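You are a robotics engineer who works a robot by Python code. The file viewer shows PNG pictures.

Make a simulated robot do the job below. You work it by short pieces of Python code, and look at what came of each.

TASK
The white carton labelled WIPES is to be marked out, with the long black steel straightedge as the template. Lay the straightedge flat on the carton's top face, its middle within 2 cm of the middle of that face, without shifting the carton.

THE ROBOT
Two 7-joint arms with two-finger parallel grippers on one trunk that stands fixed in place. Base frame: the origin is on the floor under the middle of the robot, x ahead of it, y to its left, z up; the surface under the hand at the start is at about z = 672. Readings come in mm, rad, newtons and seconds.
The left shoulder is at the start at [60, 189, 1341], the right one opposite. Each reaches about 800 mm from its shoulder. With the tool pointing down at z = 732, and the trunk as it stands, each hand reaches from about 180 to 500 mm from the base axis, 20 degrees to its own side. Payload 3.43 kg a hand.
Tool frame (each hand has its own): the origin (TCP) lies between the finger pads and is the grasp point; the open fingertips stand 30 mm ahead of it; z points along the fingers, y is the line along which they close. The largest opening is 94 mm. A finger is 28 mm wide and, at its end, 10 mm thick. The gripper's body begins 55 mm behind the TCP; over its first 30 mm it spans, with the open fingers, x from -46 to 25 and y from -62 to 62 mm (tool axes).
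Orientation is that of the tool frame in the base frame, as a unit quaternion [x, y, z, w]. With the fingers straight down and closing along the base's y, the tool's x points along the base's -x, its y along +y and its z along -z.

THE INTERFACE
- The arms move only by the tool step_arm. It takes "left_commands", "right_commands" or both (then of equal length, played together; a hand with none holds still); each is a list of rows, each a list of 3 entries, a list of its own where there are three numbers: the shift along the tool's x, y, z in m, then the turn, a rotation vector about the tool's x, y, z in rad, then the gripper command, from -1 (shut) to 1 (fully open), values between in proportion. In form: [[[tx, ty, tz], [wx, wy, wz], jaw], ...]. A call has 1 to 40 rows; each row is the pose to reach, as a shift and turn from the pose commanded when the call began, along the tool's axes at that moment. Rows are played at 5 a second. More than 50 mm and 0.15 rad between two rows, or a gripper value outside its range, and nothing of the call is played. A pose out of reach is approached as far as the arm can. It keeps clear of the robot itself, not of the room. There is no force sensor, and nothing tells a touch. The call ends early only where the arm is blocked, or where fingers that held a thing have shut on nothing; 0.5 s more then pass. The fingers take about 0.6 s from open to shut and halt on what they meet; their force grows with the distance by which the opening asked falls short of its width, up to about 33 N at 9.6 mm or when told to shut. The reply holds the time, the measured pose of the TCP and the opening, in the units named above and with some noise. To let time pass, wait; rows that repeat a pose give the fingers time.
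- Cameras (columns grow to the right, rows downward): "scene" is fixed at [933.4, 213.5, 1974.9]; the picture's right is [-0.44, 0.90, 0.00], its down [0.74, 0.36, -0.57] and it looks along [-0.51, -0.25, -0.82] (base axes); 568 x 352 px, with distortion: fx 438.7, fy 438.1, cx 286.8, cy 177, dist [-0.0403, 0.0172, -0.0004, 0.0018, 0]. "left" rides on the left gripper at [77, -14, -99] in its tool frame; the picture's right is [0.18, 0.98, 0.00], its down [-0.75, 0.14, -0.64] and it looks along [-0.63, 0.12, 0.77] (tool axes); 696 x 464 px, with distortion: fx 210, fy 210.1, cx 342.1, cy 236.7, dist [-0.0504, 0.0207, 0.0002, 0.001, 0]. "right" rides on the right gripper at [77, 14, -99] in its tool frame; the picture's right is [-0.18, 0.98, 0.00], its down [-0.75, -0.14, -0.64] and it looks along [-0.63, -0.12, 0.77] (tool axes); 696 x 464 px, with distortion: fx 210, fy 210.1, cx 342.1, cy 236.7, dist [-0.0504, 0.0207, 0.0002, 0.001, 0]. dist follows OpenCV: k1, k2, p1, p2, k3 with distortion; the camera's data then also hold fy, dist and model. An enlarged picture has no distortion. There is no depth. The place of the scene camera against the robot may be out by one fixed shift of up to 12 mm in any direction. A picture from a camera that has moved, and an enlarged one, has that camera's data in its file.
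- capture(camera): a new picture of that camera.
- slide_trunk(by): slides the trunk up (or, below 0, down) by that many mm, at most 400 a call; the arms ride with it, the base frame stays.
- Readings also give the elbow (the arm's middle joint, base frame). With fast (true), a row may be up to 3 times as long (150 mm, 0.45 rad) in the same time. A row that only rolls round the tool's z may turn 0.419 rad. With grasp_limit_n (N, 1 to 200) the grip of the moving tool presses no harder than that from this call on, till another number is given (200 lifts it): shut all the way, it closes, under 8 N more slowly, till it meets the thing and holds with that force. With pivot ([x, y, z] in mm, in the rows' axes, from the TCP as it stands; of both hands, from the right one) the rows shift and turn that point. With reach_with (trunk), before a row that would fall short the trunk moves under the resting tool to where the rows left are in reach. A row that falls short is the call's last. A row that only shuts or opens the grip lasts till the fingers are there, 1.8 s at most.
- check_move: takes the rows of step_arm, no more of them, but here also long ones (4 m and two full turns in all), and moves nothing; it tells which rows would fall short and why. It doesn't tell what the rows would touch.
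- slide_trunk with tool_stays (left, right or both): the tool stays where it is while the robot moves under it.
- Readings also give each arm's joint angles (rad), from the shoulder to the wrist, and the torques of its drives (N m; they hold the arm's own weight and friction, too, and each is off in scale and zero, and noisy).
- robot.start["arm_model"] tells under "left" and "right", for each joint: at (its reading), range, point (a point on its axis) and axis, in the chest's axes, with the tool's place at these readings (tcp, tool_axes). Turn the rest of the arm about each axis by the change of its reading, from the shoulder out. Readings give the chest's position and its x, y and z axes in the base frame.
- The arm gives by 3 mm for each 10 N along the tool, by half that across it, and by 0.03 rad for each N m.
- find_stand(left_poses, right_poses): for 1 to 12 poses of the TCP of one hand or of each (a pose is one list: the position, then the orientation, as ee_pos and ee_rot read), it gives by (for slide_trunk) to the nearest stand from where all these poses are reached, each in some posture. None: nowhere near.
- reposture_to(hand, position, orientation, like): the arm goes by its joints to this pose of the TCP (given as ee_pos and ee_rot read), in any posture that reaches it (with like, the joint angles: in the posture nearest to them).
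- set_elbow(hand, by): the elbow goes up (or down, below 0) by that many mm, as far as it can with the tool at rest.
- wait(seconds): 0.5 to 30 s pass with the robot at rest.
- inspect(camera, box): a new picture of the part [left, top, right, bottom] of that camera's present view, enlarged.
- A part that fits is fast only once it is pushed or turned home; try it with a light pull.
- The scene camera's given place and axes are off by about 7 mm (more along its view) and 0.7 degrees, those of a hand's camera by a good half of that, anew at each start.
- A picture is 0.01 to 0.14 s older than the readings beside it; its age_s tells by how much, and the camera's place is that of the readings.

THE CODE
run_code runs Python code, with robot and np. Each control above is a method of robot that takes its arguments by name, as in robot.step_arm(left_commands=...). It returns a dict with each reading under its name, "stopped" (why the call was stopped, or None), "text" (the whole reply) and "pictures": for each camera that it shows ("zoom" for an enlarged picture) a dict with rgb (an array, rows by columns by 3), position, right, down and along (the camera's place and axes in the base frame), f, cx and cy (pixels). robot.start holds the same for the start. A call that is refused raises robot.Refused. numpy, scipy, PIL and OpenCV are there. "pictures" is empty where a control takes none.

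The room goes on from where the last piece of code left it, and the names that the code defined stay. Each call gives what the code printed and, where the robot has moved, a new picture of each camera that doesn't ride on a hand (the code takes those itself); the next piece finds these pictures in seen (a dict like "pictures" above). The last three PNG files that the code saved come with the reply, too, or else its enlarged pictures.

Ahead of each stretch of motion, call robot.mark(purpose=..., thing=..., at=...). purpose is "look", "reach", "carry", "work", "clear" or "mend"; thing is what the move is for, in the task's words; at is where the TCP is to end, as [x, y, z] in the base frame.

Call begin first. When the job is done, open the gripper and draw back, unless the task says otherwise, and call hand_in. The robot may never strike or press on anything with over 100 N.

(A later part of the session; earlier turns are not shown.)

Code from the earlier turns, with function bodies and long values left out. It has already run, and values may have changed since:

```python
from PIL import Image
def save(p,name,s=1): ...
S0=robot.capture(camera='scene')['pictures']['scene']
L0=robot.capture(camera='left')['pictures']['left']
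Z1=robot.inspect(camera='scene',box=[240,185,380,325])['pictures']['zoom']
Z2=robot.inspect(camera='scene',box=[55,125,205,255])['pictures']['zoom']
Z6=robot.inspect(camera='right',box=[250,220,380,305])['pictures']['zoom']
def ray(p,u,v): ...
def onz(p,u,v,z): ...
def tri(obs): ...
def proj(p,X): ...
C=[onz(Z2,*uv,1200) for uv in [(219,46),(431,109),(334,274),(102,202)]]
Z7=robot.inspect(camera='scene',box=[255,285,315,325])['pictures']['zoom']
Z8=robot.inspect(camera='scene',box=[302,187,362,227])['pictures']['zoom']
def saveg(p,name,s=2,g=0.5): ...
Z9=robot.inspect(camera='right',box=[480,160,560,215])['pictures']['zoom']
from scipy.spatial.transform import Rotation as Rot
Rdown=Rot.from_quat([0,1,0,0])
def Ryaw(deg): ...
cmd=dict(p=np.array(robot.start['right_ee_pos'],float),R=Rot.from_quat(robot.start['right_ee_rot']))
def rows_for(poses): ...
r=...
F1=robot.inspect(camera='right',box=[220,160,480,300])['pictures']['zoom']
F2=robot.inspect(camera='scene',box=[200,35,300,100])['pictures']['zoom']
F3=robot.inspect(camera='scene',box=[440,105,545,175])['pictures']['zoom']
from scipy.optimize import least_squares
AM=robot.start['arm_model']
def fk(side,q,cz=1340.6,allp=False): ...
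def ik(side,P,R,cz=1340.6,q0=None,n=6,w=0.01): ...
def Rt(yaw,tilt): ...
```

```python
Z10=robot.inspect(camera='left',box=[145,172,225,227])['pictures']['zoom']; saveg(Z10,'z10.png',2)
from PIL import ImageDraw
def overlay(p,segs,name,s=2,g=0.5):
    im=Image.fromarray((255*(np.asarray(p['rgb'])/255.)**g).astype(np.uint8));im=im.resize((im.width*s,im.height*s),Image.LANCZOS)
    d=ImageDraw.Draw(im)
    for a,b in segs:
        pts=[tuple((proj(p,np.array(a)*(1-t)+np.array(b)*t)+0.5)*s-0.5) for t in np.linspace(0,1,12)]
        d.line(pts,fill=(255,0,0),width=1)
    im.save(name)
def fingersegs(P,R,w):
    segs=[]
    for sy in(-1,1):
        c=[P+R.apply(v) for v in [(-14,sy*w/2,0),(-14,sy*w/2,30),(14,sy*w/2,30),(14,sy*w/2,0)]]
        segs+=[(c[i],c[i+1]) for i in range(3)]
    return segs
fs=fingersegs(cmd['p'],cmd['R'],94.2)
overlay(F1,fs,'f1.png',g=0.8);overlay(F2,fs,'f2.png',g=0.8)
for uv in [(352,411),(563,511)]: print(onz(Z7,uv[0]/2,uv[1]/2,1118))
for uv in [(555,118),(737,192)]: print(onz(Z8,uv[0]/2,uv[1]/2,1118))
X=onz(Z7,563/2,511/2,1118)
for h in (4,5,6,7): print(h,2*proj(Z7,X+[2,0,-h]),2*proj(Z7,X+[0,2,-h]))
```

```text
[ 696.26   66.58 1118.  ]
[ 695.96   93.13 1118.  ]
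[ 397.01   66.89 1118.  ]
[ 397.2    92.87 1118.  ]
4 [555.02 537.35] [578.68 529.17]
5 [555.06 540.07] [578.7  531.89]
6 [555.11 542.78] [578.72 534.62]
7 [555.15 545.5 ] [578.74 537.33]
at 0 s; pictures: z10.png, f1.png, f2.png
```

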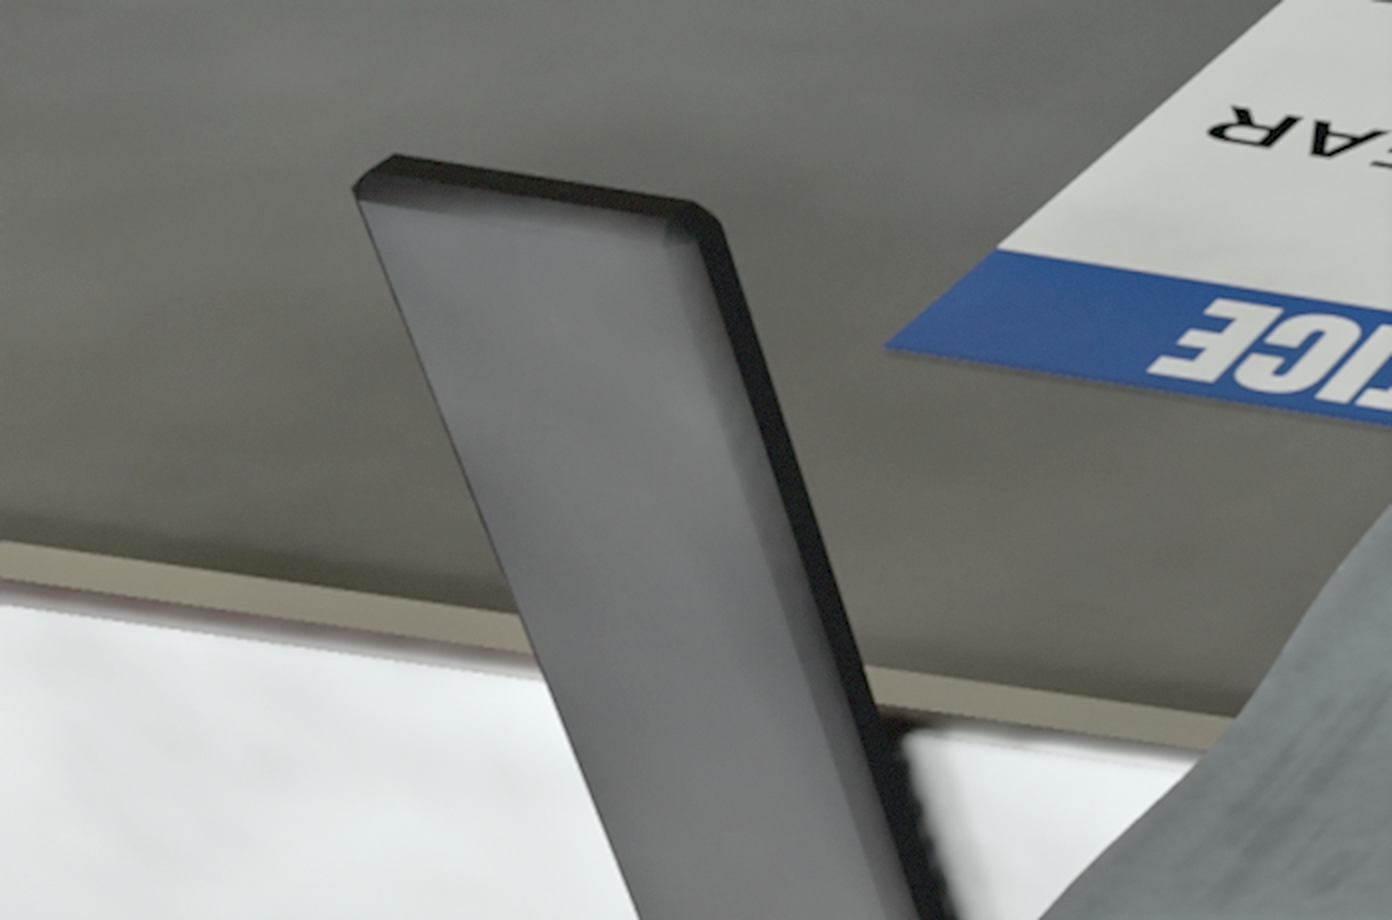

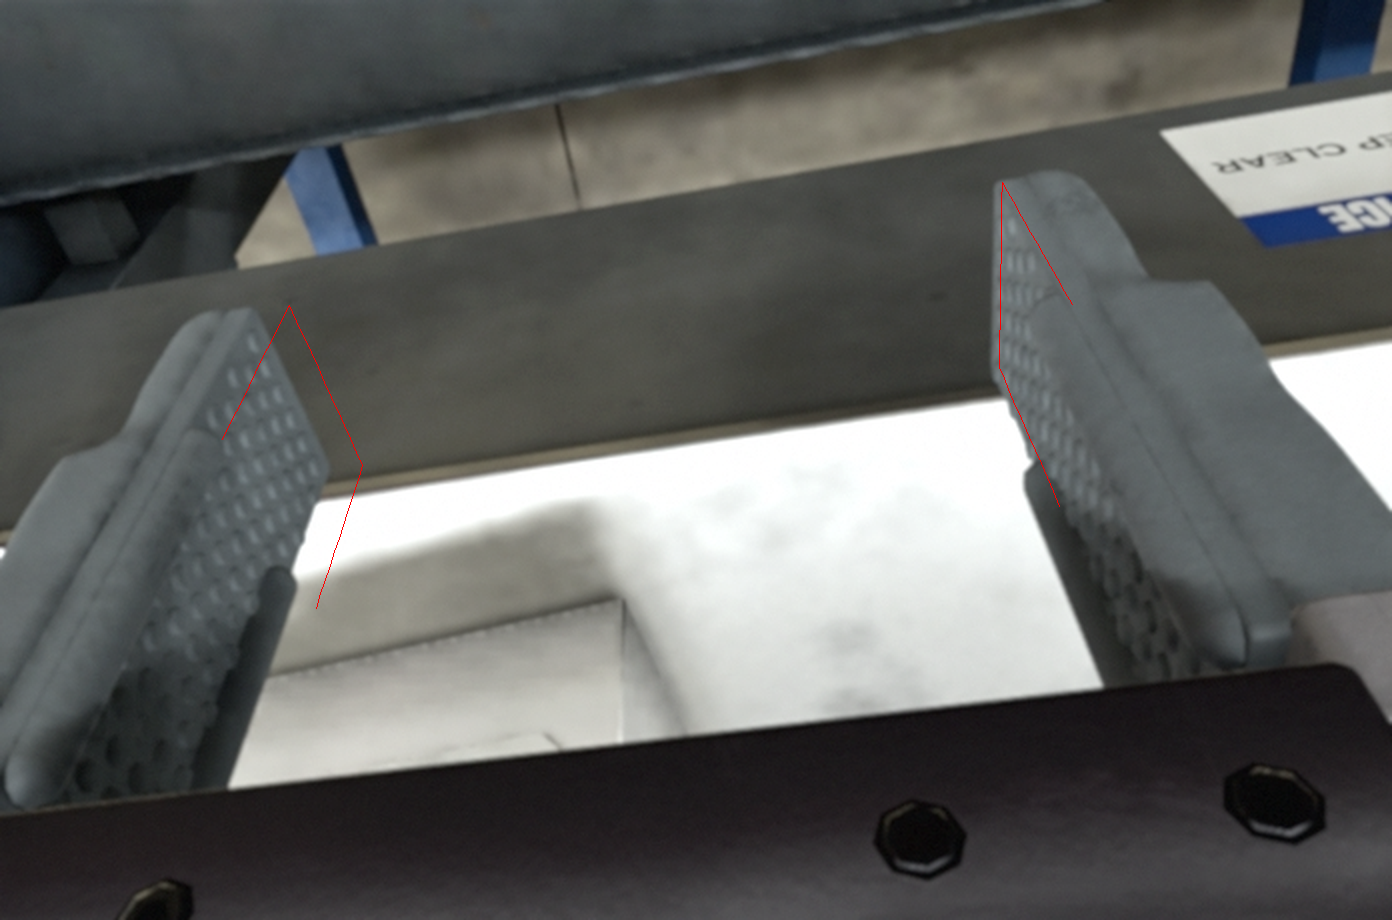

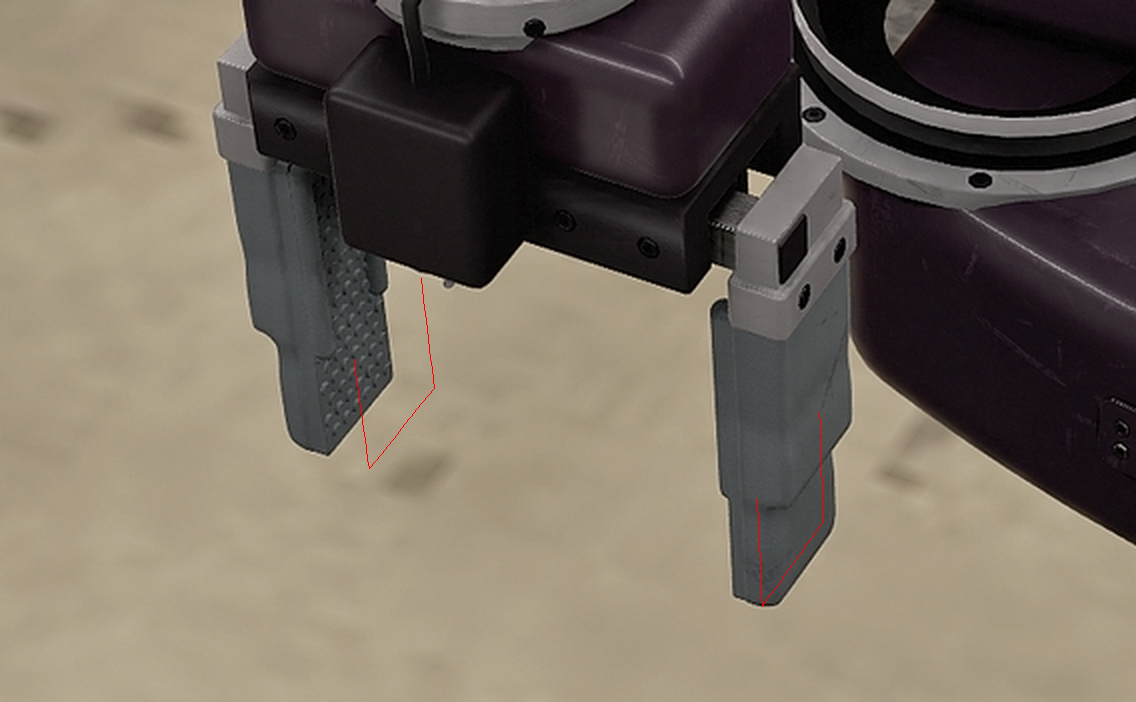

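```python
def tcp_for(tip,R): return np.array(tip,float)-30*R.apply([0,0,1])
def plan(tilt,off,yaw,dz):
    R0_=Rt(0,tilt);R1=Rt(yaw,tilt)
    g=tcp_for([546-off,83,1112-dz],R0_)
    d=np.array([np.cos(np.radians(yaw)),np.sin(np.radians(yaw)),0])
    e=tcp_for(np.array([615,-324,1202-dz])-off*d,R1)
    return [([420,-50,1270-dz],Rt(0,tilt/2),.3),(g+[0,0,45],R0_,.3),(g,R0_,.3),(g+[0,-10,50],R0_,.3),([555,-130,1265-dz],Rt(yaw/2,tilt),.3),(e+[-10,40,30],R1,.3),(e+[0,0,15],R1,.3),(e,R1,.3),(e+[-10,0,40],R1,.3)]
for dz in (0,75):
  for tilt,off,yaw in [(5,20,7),(8,10,7),(8,20,7),(8,20,-14),(12,10,7),(12,20,7),(16,10,7),(20,0,7)]:
    r=robot.check_move(right_commands=rows_for(plan(tilt,off,yaw,dz)))
    print(dz,tilt,off,yaw,r['text'][:170])
```

```text
0 5 20 7 right hand would fall short: row 5, 6, 7, 8, 9 (row 5: joint 6 at its end (1 is at the shoulder); short by 19.0 mm and 0.0 rad; no clear posture reaches the last pose fro
0 8 10 7 right hand would fall short: row 6, 7, 8, 9 (row 6: joint 6 at its end (1 is at the shoulder); short by 51.0 mm and 0.017 rad; the last pose is in reach with the trunk mo
0 8 20 7 right hand would fall short: row 6, 7, 8, 9 (row 6: joint 6 at its end (1 is at the shoulder); short by 29.0 mm and 0.017 rad; the last pose is in reach with the trunk mo
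0 8 20 -14 right hand would fall short: row 7, 9 (row 7: joint 3, 6 at its end (1 is at the shoulder); short by 42.0 mm and 0.017 rad; the last pose is in reach with the trunk moved
0 12 10 7 every row is in reach
0 12 20 7 every row is in reach
0 16 10 7 every row is in reach
0 20 0 7 every row is in reach
75 5 20 7 every row is in reach
75 8 10 7 every row is in reach
75 8 20 7 every row is in reach
75 8 20 -14 every row is in reach
75 12 10 7 every row is in reach
75 12 20 7 every row is in reach
75 16 10 7 every row is in reach
75 20 0 7 every row is in reach
at 0 s; pictures: scene
```

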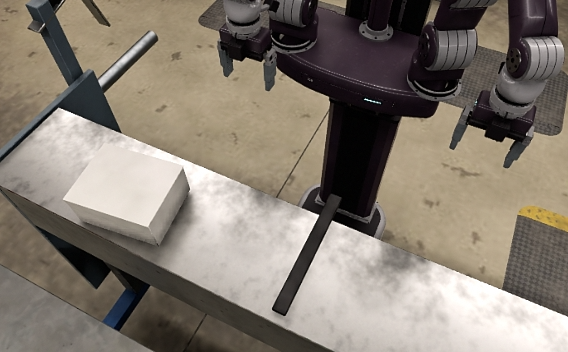

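```python
for tilt,off,yaw in [(11,10,7),(12,5,7),(12,0,7),(13,0,7),(13,-5,7),(14,-5,7),(14,-10,7)]:
    r=robot.check_move(right_commands=rows_for(plan(tilt,off,yaw,0)))
    print(tilt,off,yaw,r['text'][:130])
fl=fingersegs(np.array(robot.start['left_ee_pos']),Rot.from_quat(robot.start['left_ee_rot']),98)
overlay(F3,fl,'f3.png',g=0.8)
F4=robot.inspect(camera='left',box=[220,160,480,300])['pictures']['zoom']
overlay(F4,fl,'f4.png',g=0.8)
```

```text
11 10 7 right hand would fall short: row 9 (row 9: joint 3, 6 at its end (1 is at the shoulder); short by 12.0 mm and 0.017 rad; the last 
12 5 7 right hand would fall short: row 9 (row 9: joint 6 at its end (1 is at the shoulder); short by 8.0 mm and 0.0 rad; the last pose i
12 0 7 right hand would fall short: row 9 (row 9: joint 3, 6 at its end (1 is at the shoulder); short by 12.0 mm and 0.017 rad; the last 
13 0 7 every row is in reach
13 -5 7 right hand would fall short: row 9 (row 9: joint 6 at its end (1 is at the shoulder); short by 13.0 mm and 0.0 rad; the last pose 
14 -5 7 every row is in reach
14 -10 7 every row is in reach
at 0 s; pictures: scene, f3.png, f4.png
```

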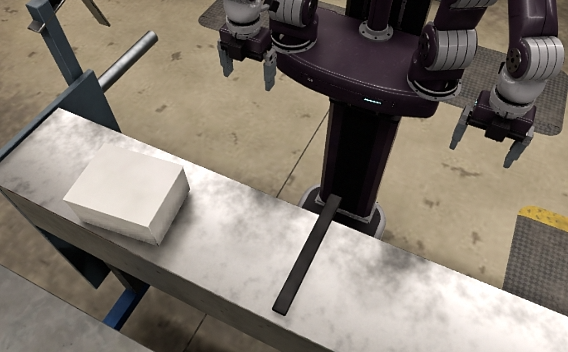

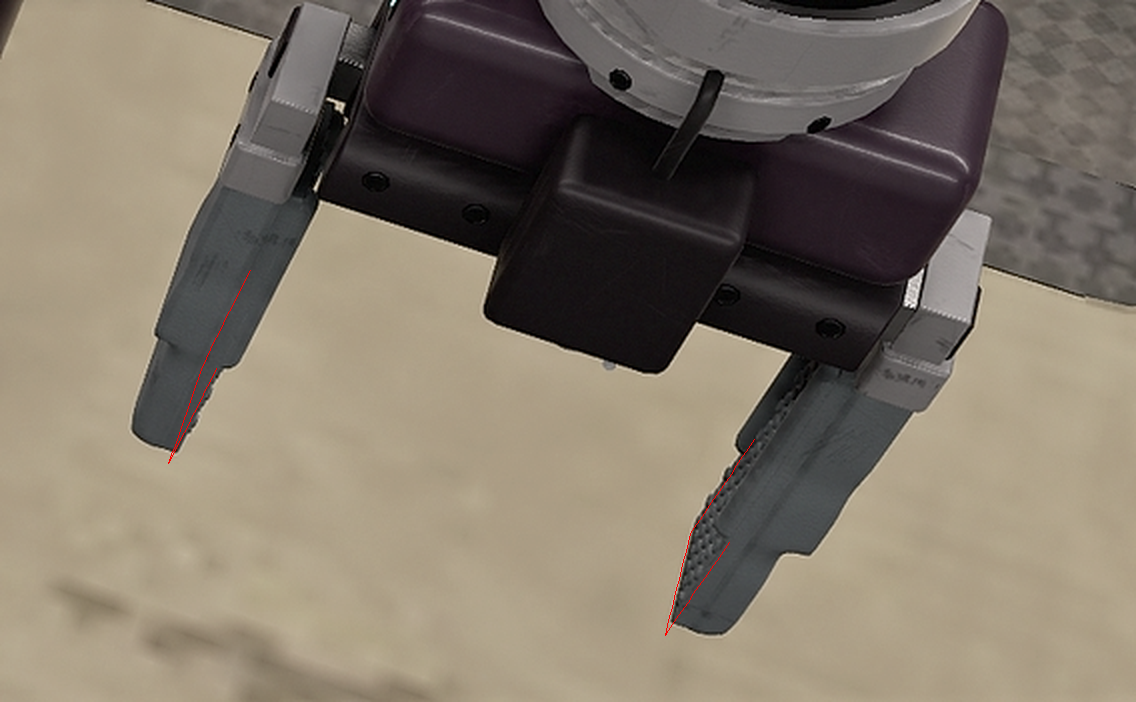

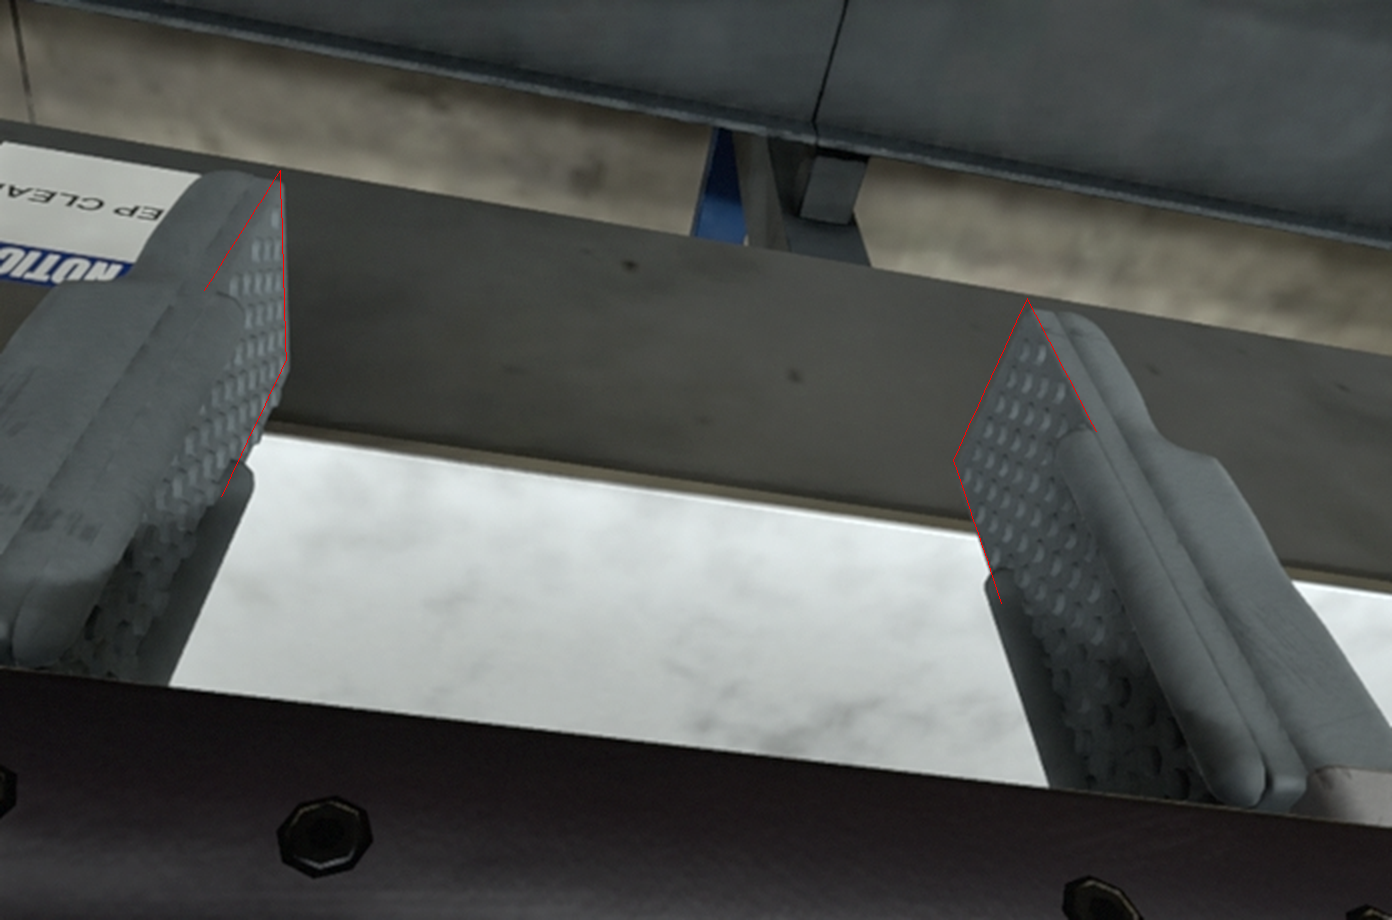

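```python
from scipy.spatial.transform import Slerp
cmd['j']=1.0
def jaw(w): return 2*w/94.-1
def go(poses,**k):
    r=robot.step_arm(right_commands=rows_for(poses),**k)
    cmd['p'],cmd['R'],cmd['j']=np.array(poses[-1][0],float),poses[-1][1],poses[-1][2]
    print('stopped',r['stopped'],'t',r['time_s'],'pos',r['right_ee_pos'],'want',cmd['p'],'rot err',np.degrees((Rot.from_quat(r['right_ee_rot'])*cmd['R'].inv()).as_rotvec()),'w',r['right_grip_width'])
    print(r['right_joint angles'],r['right_joint torques'],r['chest position'])
    return r
def line(p1,R1,j1,n):
    sl=Slerp([0,1],Rot.concatenate([cmd['R'],R1]));out=[]
    for i in range(1,n+1):
        t=i/n;s=0.5*t+0.5*(3*t*t-2*t**3)
        out.append((cmd['p']*(1-s)+np.array(p1,float)*s,sl(min(s,1)),cmd['j']*(1-s)+j1*s))
    return out
RG=Rt(0,12)
G=tcp_for([546,81,1114],RG)
robot.mark(purpose='reach',thing='the long black steel straightedge',at=[float(v) for v in G])
r1=go(line([420,-50,1258],Rt(0,6),jaw(72),7))
R1=robot.capture(camera='right')['pictures']['right']; save(R1,'right.png',2)
def zoom_at(cam,base,X,hw,hh=None):
    u,v=proj(base,X);hh=hh or hw*0.66;H,W=base['rgb'].shape[:2]
    return robot.inspect(camera=cam,box=[int(max(0,u-hw)),int(max(0,v-hh)),int(min(W,u+hw)),int(min(H,v+hh))])['pictures']['zoom']
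A1=zoom_at('right',R1,[560,-320,1160],90);saveg(A1,'a1.png',2,1)
A2=zoom_at('right',R1,[405,80,1116],50);saveg(A2,'a2.png',2,.5)
```

```text
stopped None t 2.9 pos [419.5, -47.9, 1260.7] want [ 420.  -50. 1258.] rot err [-0.01  0.04  0.11] w 71.2
[-0.394, 0.333, 0.052, 1.939, -0.059, 0.721, 0.435] [-0.01, -10.2, -8.18, -4.49, -0.02, -0.05, -0.01] [1.1, 0.1, 1341.0]
at 3 s; pictures: scene, right.png, a1.png, a2.png
```

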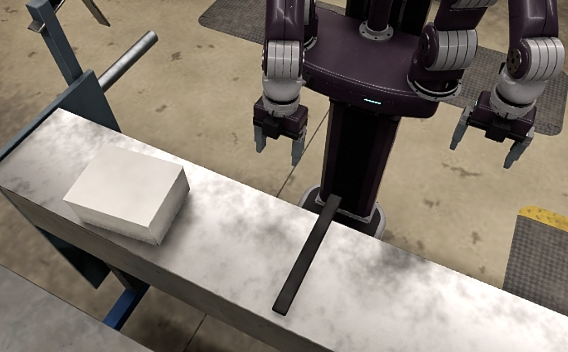

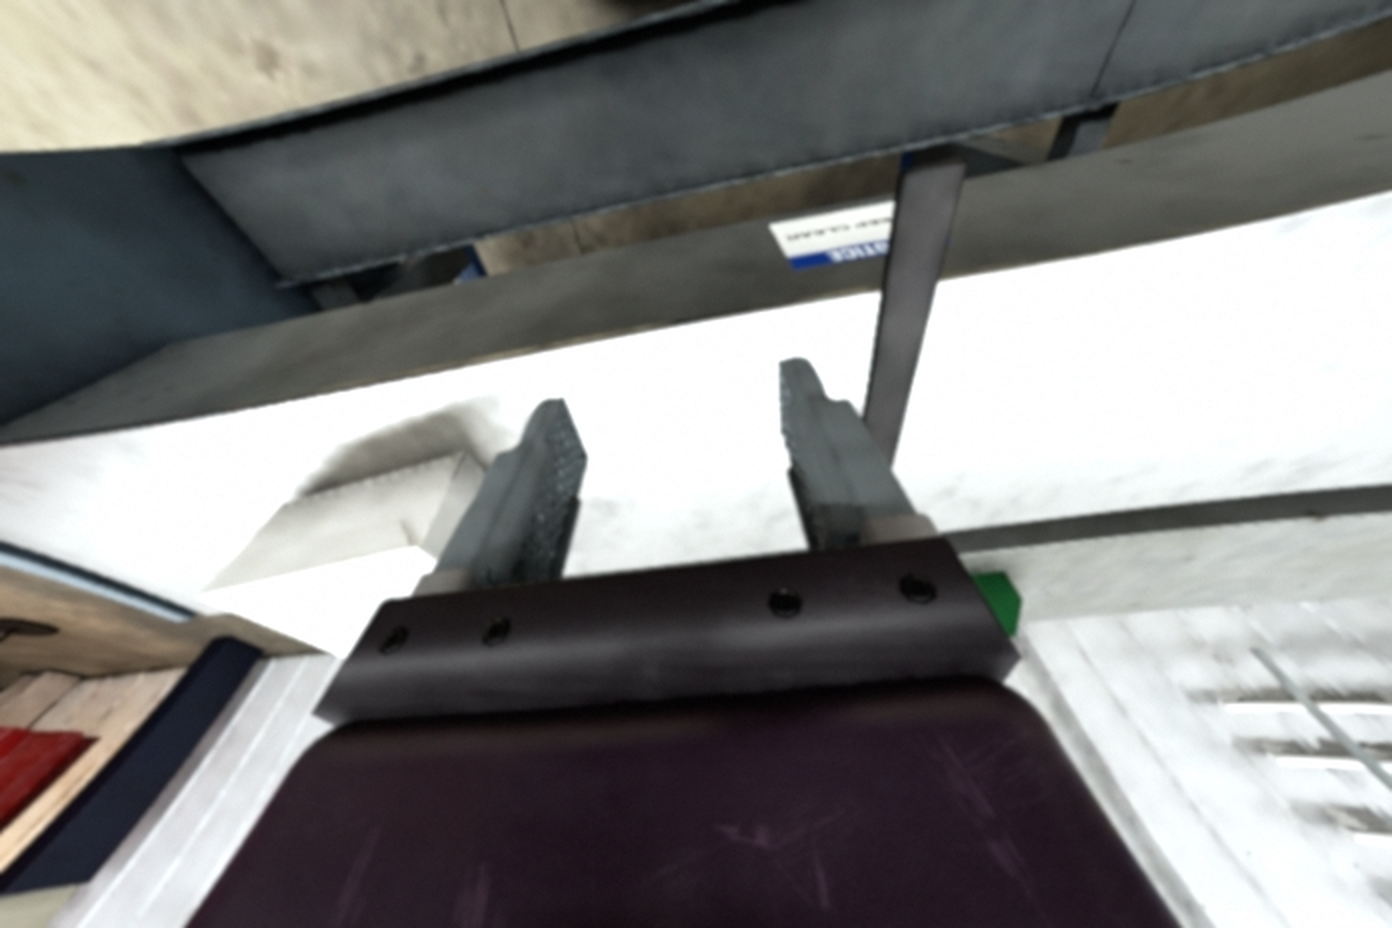

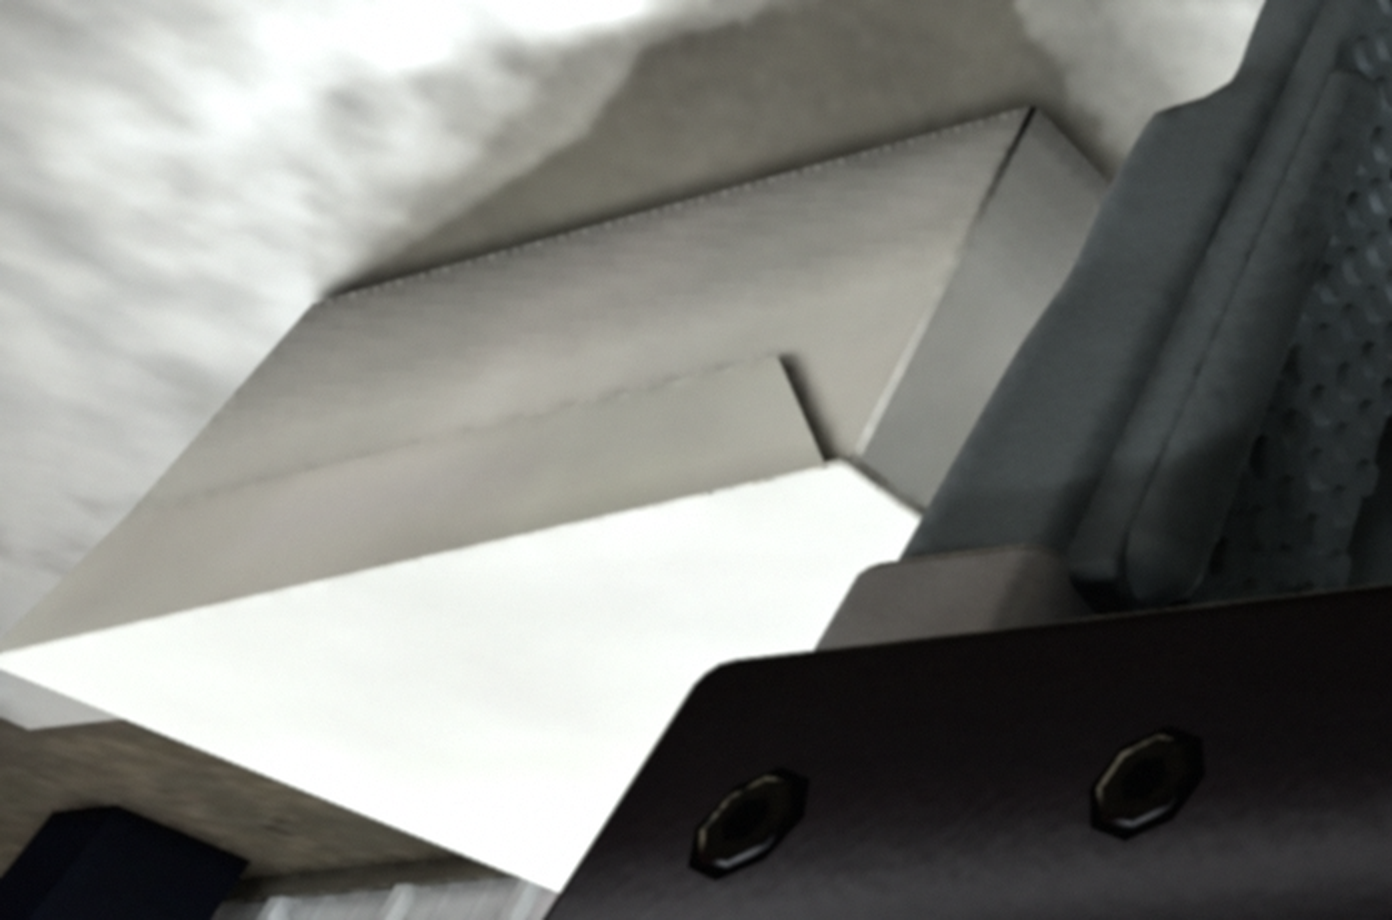

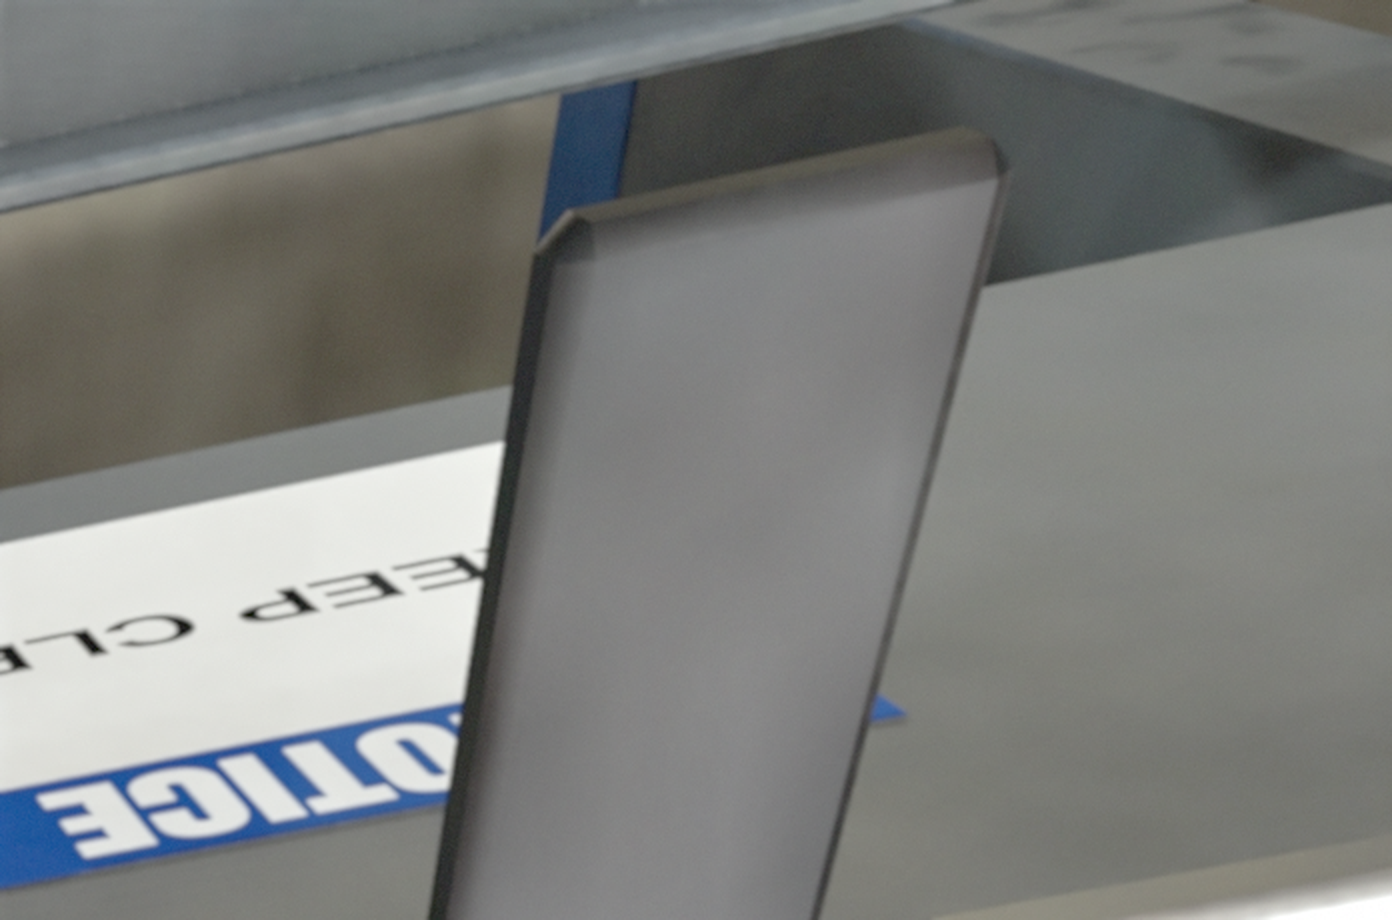

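```python
B1=robot.inspect(camera='left',box=[440,180,696,420])['pictures']['zoom'];saveg(B1,'b1.png',1.5,.8)
B2=robot.inspect(camera='right',box=[450,180,696,380])['pictures']['zoom'];saveg(B2,'b2.png',1.5,.8)
P1=np.array(r1['right_ee_pos']);Q1=Rot.from_quat(r1['right_ee_rot'])
F5=zoom_at('scene',S0,P1+[0,0,-10],42);overlay(F5,fingersegs(P1,Q1,75.2),'f5.png',g=.8)
print(R1['position'],A1['position'],A2['position'],B2['position'])
print(tri([(Z8,555/2,118/2),(Z9,640/2,247/2),(A2,594/2,259/2),(Z10,358/2,200/2)]))
print(tri([(Z8,737/2,192/2),(Z9,958/2,196/2),(A2,996/2,178/2),(Z10,664/2,246/2)]))
print(tri([(Z9,640/2,247/2),(A2,594/2,259/2)]),tri([(Z9,958/2,196/2),(A2,996/2,178/2)]))
print(tri([(A1,1033/2,106/2),(Z6,464,196)]),tri([(A1,1033/2,106/2),(Z2,448,172)]))
print(tri([(A1,838/2,459/2),(Z2,430,109)]),tri([(A1,-8/2,657/2),(Z2,219,46)]))
```

```text
[ 330.   -32.7 1353.2] [ 330.   -32.7 1353.2] [ 330.   -32.7 1353.2] [ 330.   -32.7 1353.2]
(array([ 393.54,   67.81, 1117.28]), array([2.85, 0.81, 3.57, 1.72]))
(array([ 393.64,   94.17, 1117.35]), array([3.1 , 0.9 , 3.45, 1.37]))
(array([ 389.53,   65.31, 1122.97]), array([1.31, 1.31])) (array([ 389.62,   91.09, 1123.36]), array([1.2, 1.2]))
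(array([ 514.73, -234.16, 1115.48]), array([0.75, 0.75])) (array([ 522.45, -242.43, 1104.18]), array([0.52, 0.52]))
(array([ 519.74, -242.06, 1196.36]), array([0.73, 0.73])) (array([ 543.44, -441.08, 1198.5 ]), array([0.98, 0.98]))
at 3 s; pictures: b1.png, b2.png, f5.png
```

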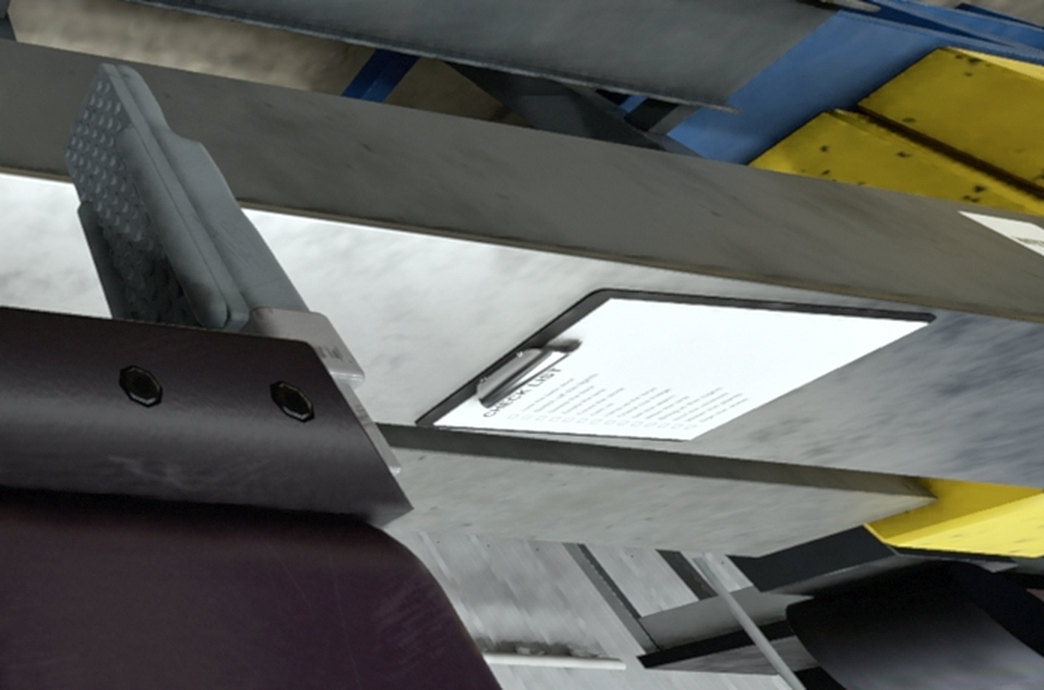

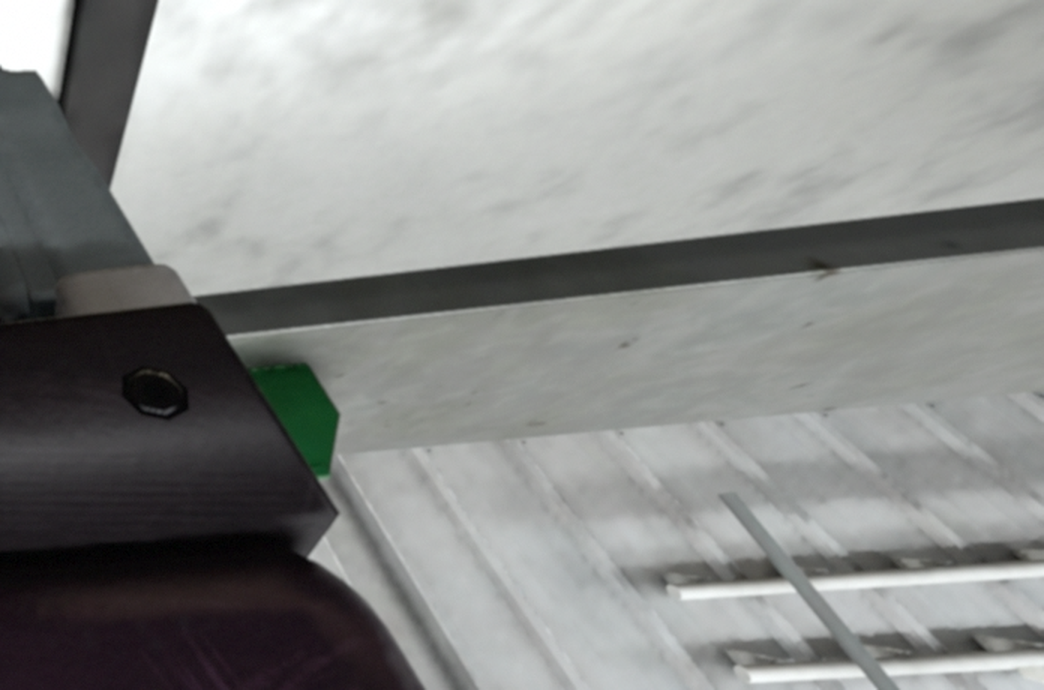

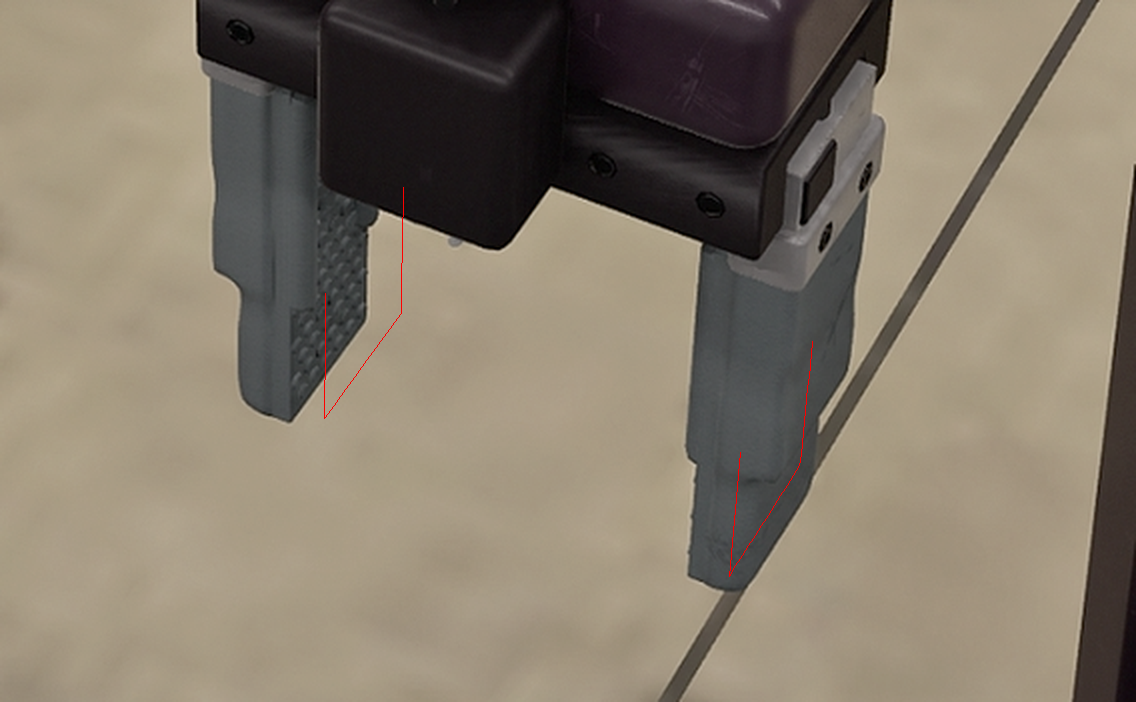

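```python
r2=go(line(tcp_for([543,80,1148],RG),RG,jaw(54),7))
R2=robot.capture(camera='right')['pictures']['right']; save(R2,'right.png',2)
P2=np.array(r2['right_ee_pos']);Q2=Rot.from_quat(r2['right_ee_rot'])
F6=zoom_at('scene',S0,P2+[0,0,-25],42);overlay(F6,fingersegs(P2,Q2,r2['right_grip_width']+4),'f6.png',g=.8)
F7=zoom_at('right',R2,[570,80,1120],75,70);saveg(F7,'f7.png',2,.6)
print(R2['position'])
```

```text
stopped None t 4.8 pos [534.1, 81.0, 1175.5] want [ 536.76   80.   1177.34] rot err [-0.11  0.64 -0.01] w 53.9
[-0.557, 0.899, -0.003, 1.312, -0.157, 0.768, 0.663] [0.2, -16.55, -10.21, -4.83, -0.12, -0.23, -0.01] [1.7, 2.9, 1340.6]
[ 436.3   96.1 1260. ]
at 5 s; pictures: scene, right.png, f6.png, f7.png
```

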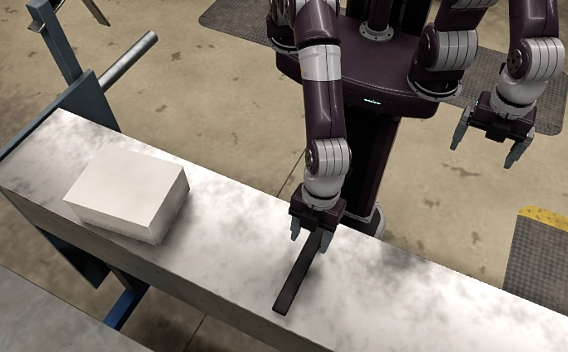

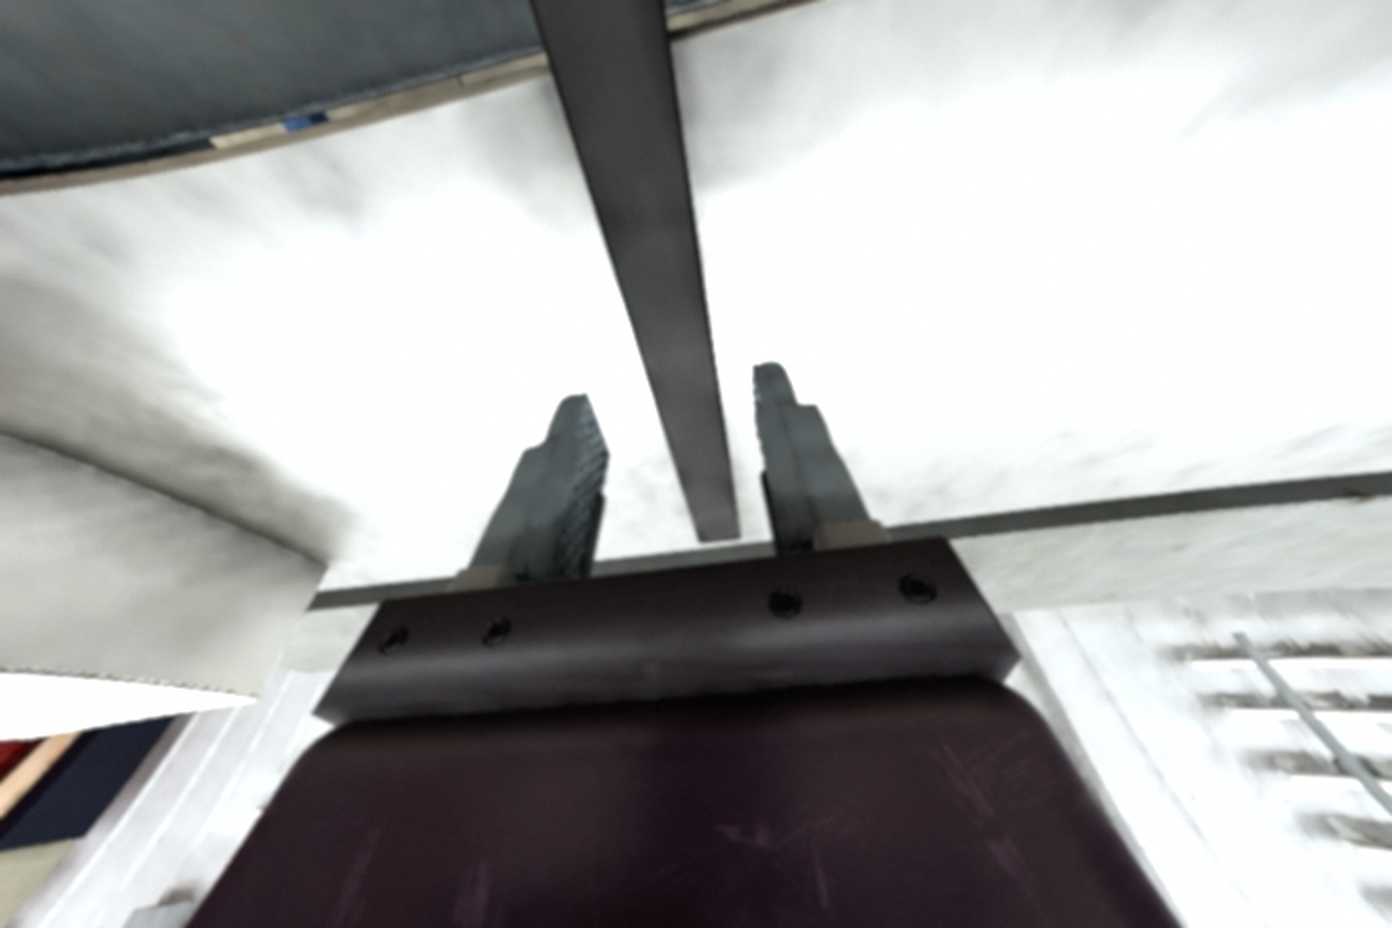

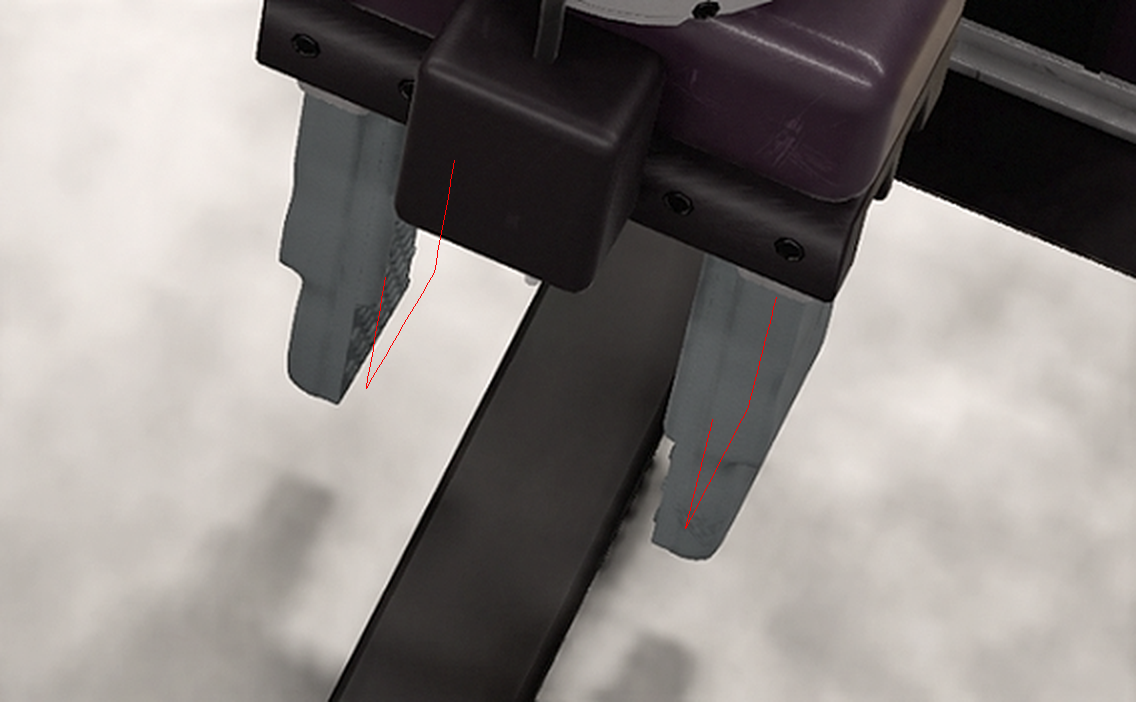

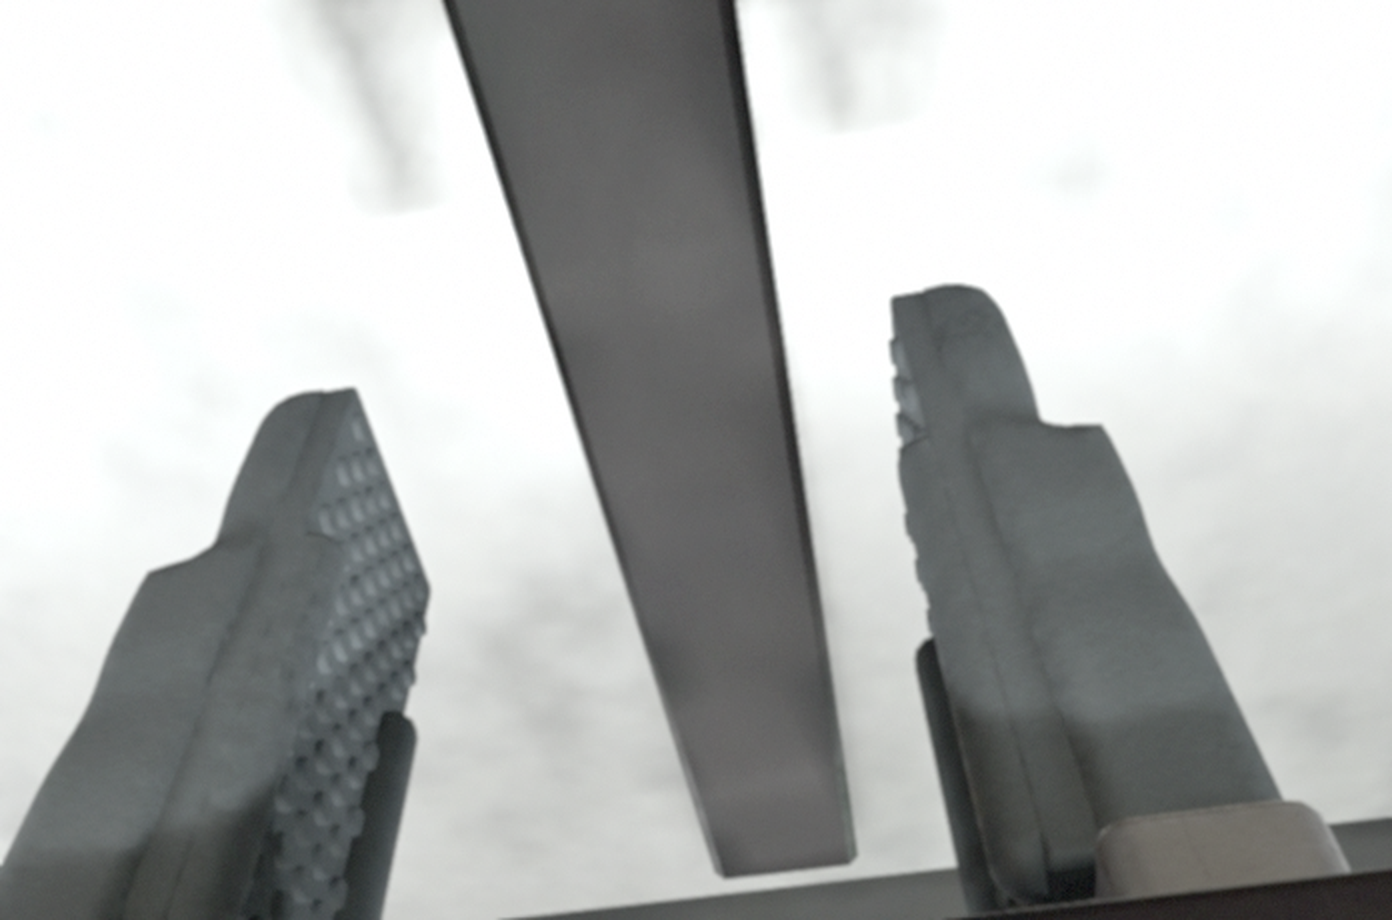

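```python
A3=robot.inspect(camera='right',box=[60,250,200,370])['pictures']['zoom'];saveg(A3,'a3.png',2,1)
A4=zoom_at('left',L0,P2+[0,0,-30],45);saveg(A4,'a4.png',2,.7)
A5=robot.inspect(camera='scene',box=[58,140,195,250])['pictures']['zoom'];saveg(A5,'a5.png',2,2)
```

```text
at 5 s; pictures: a3.png, a4.png, a5.png
```

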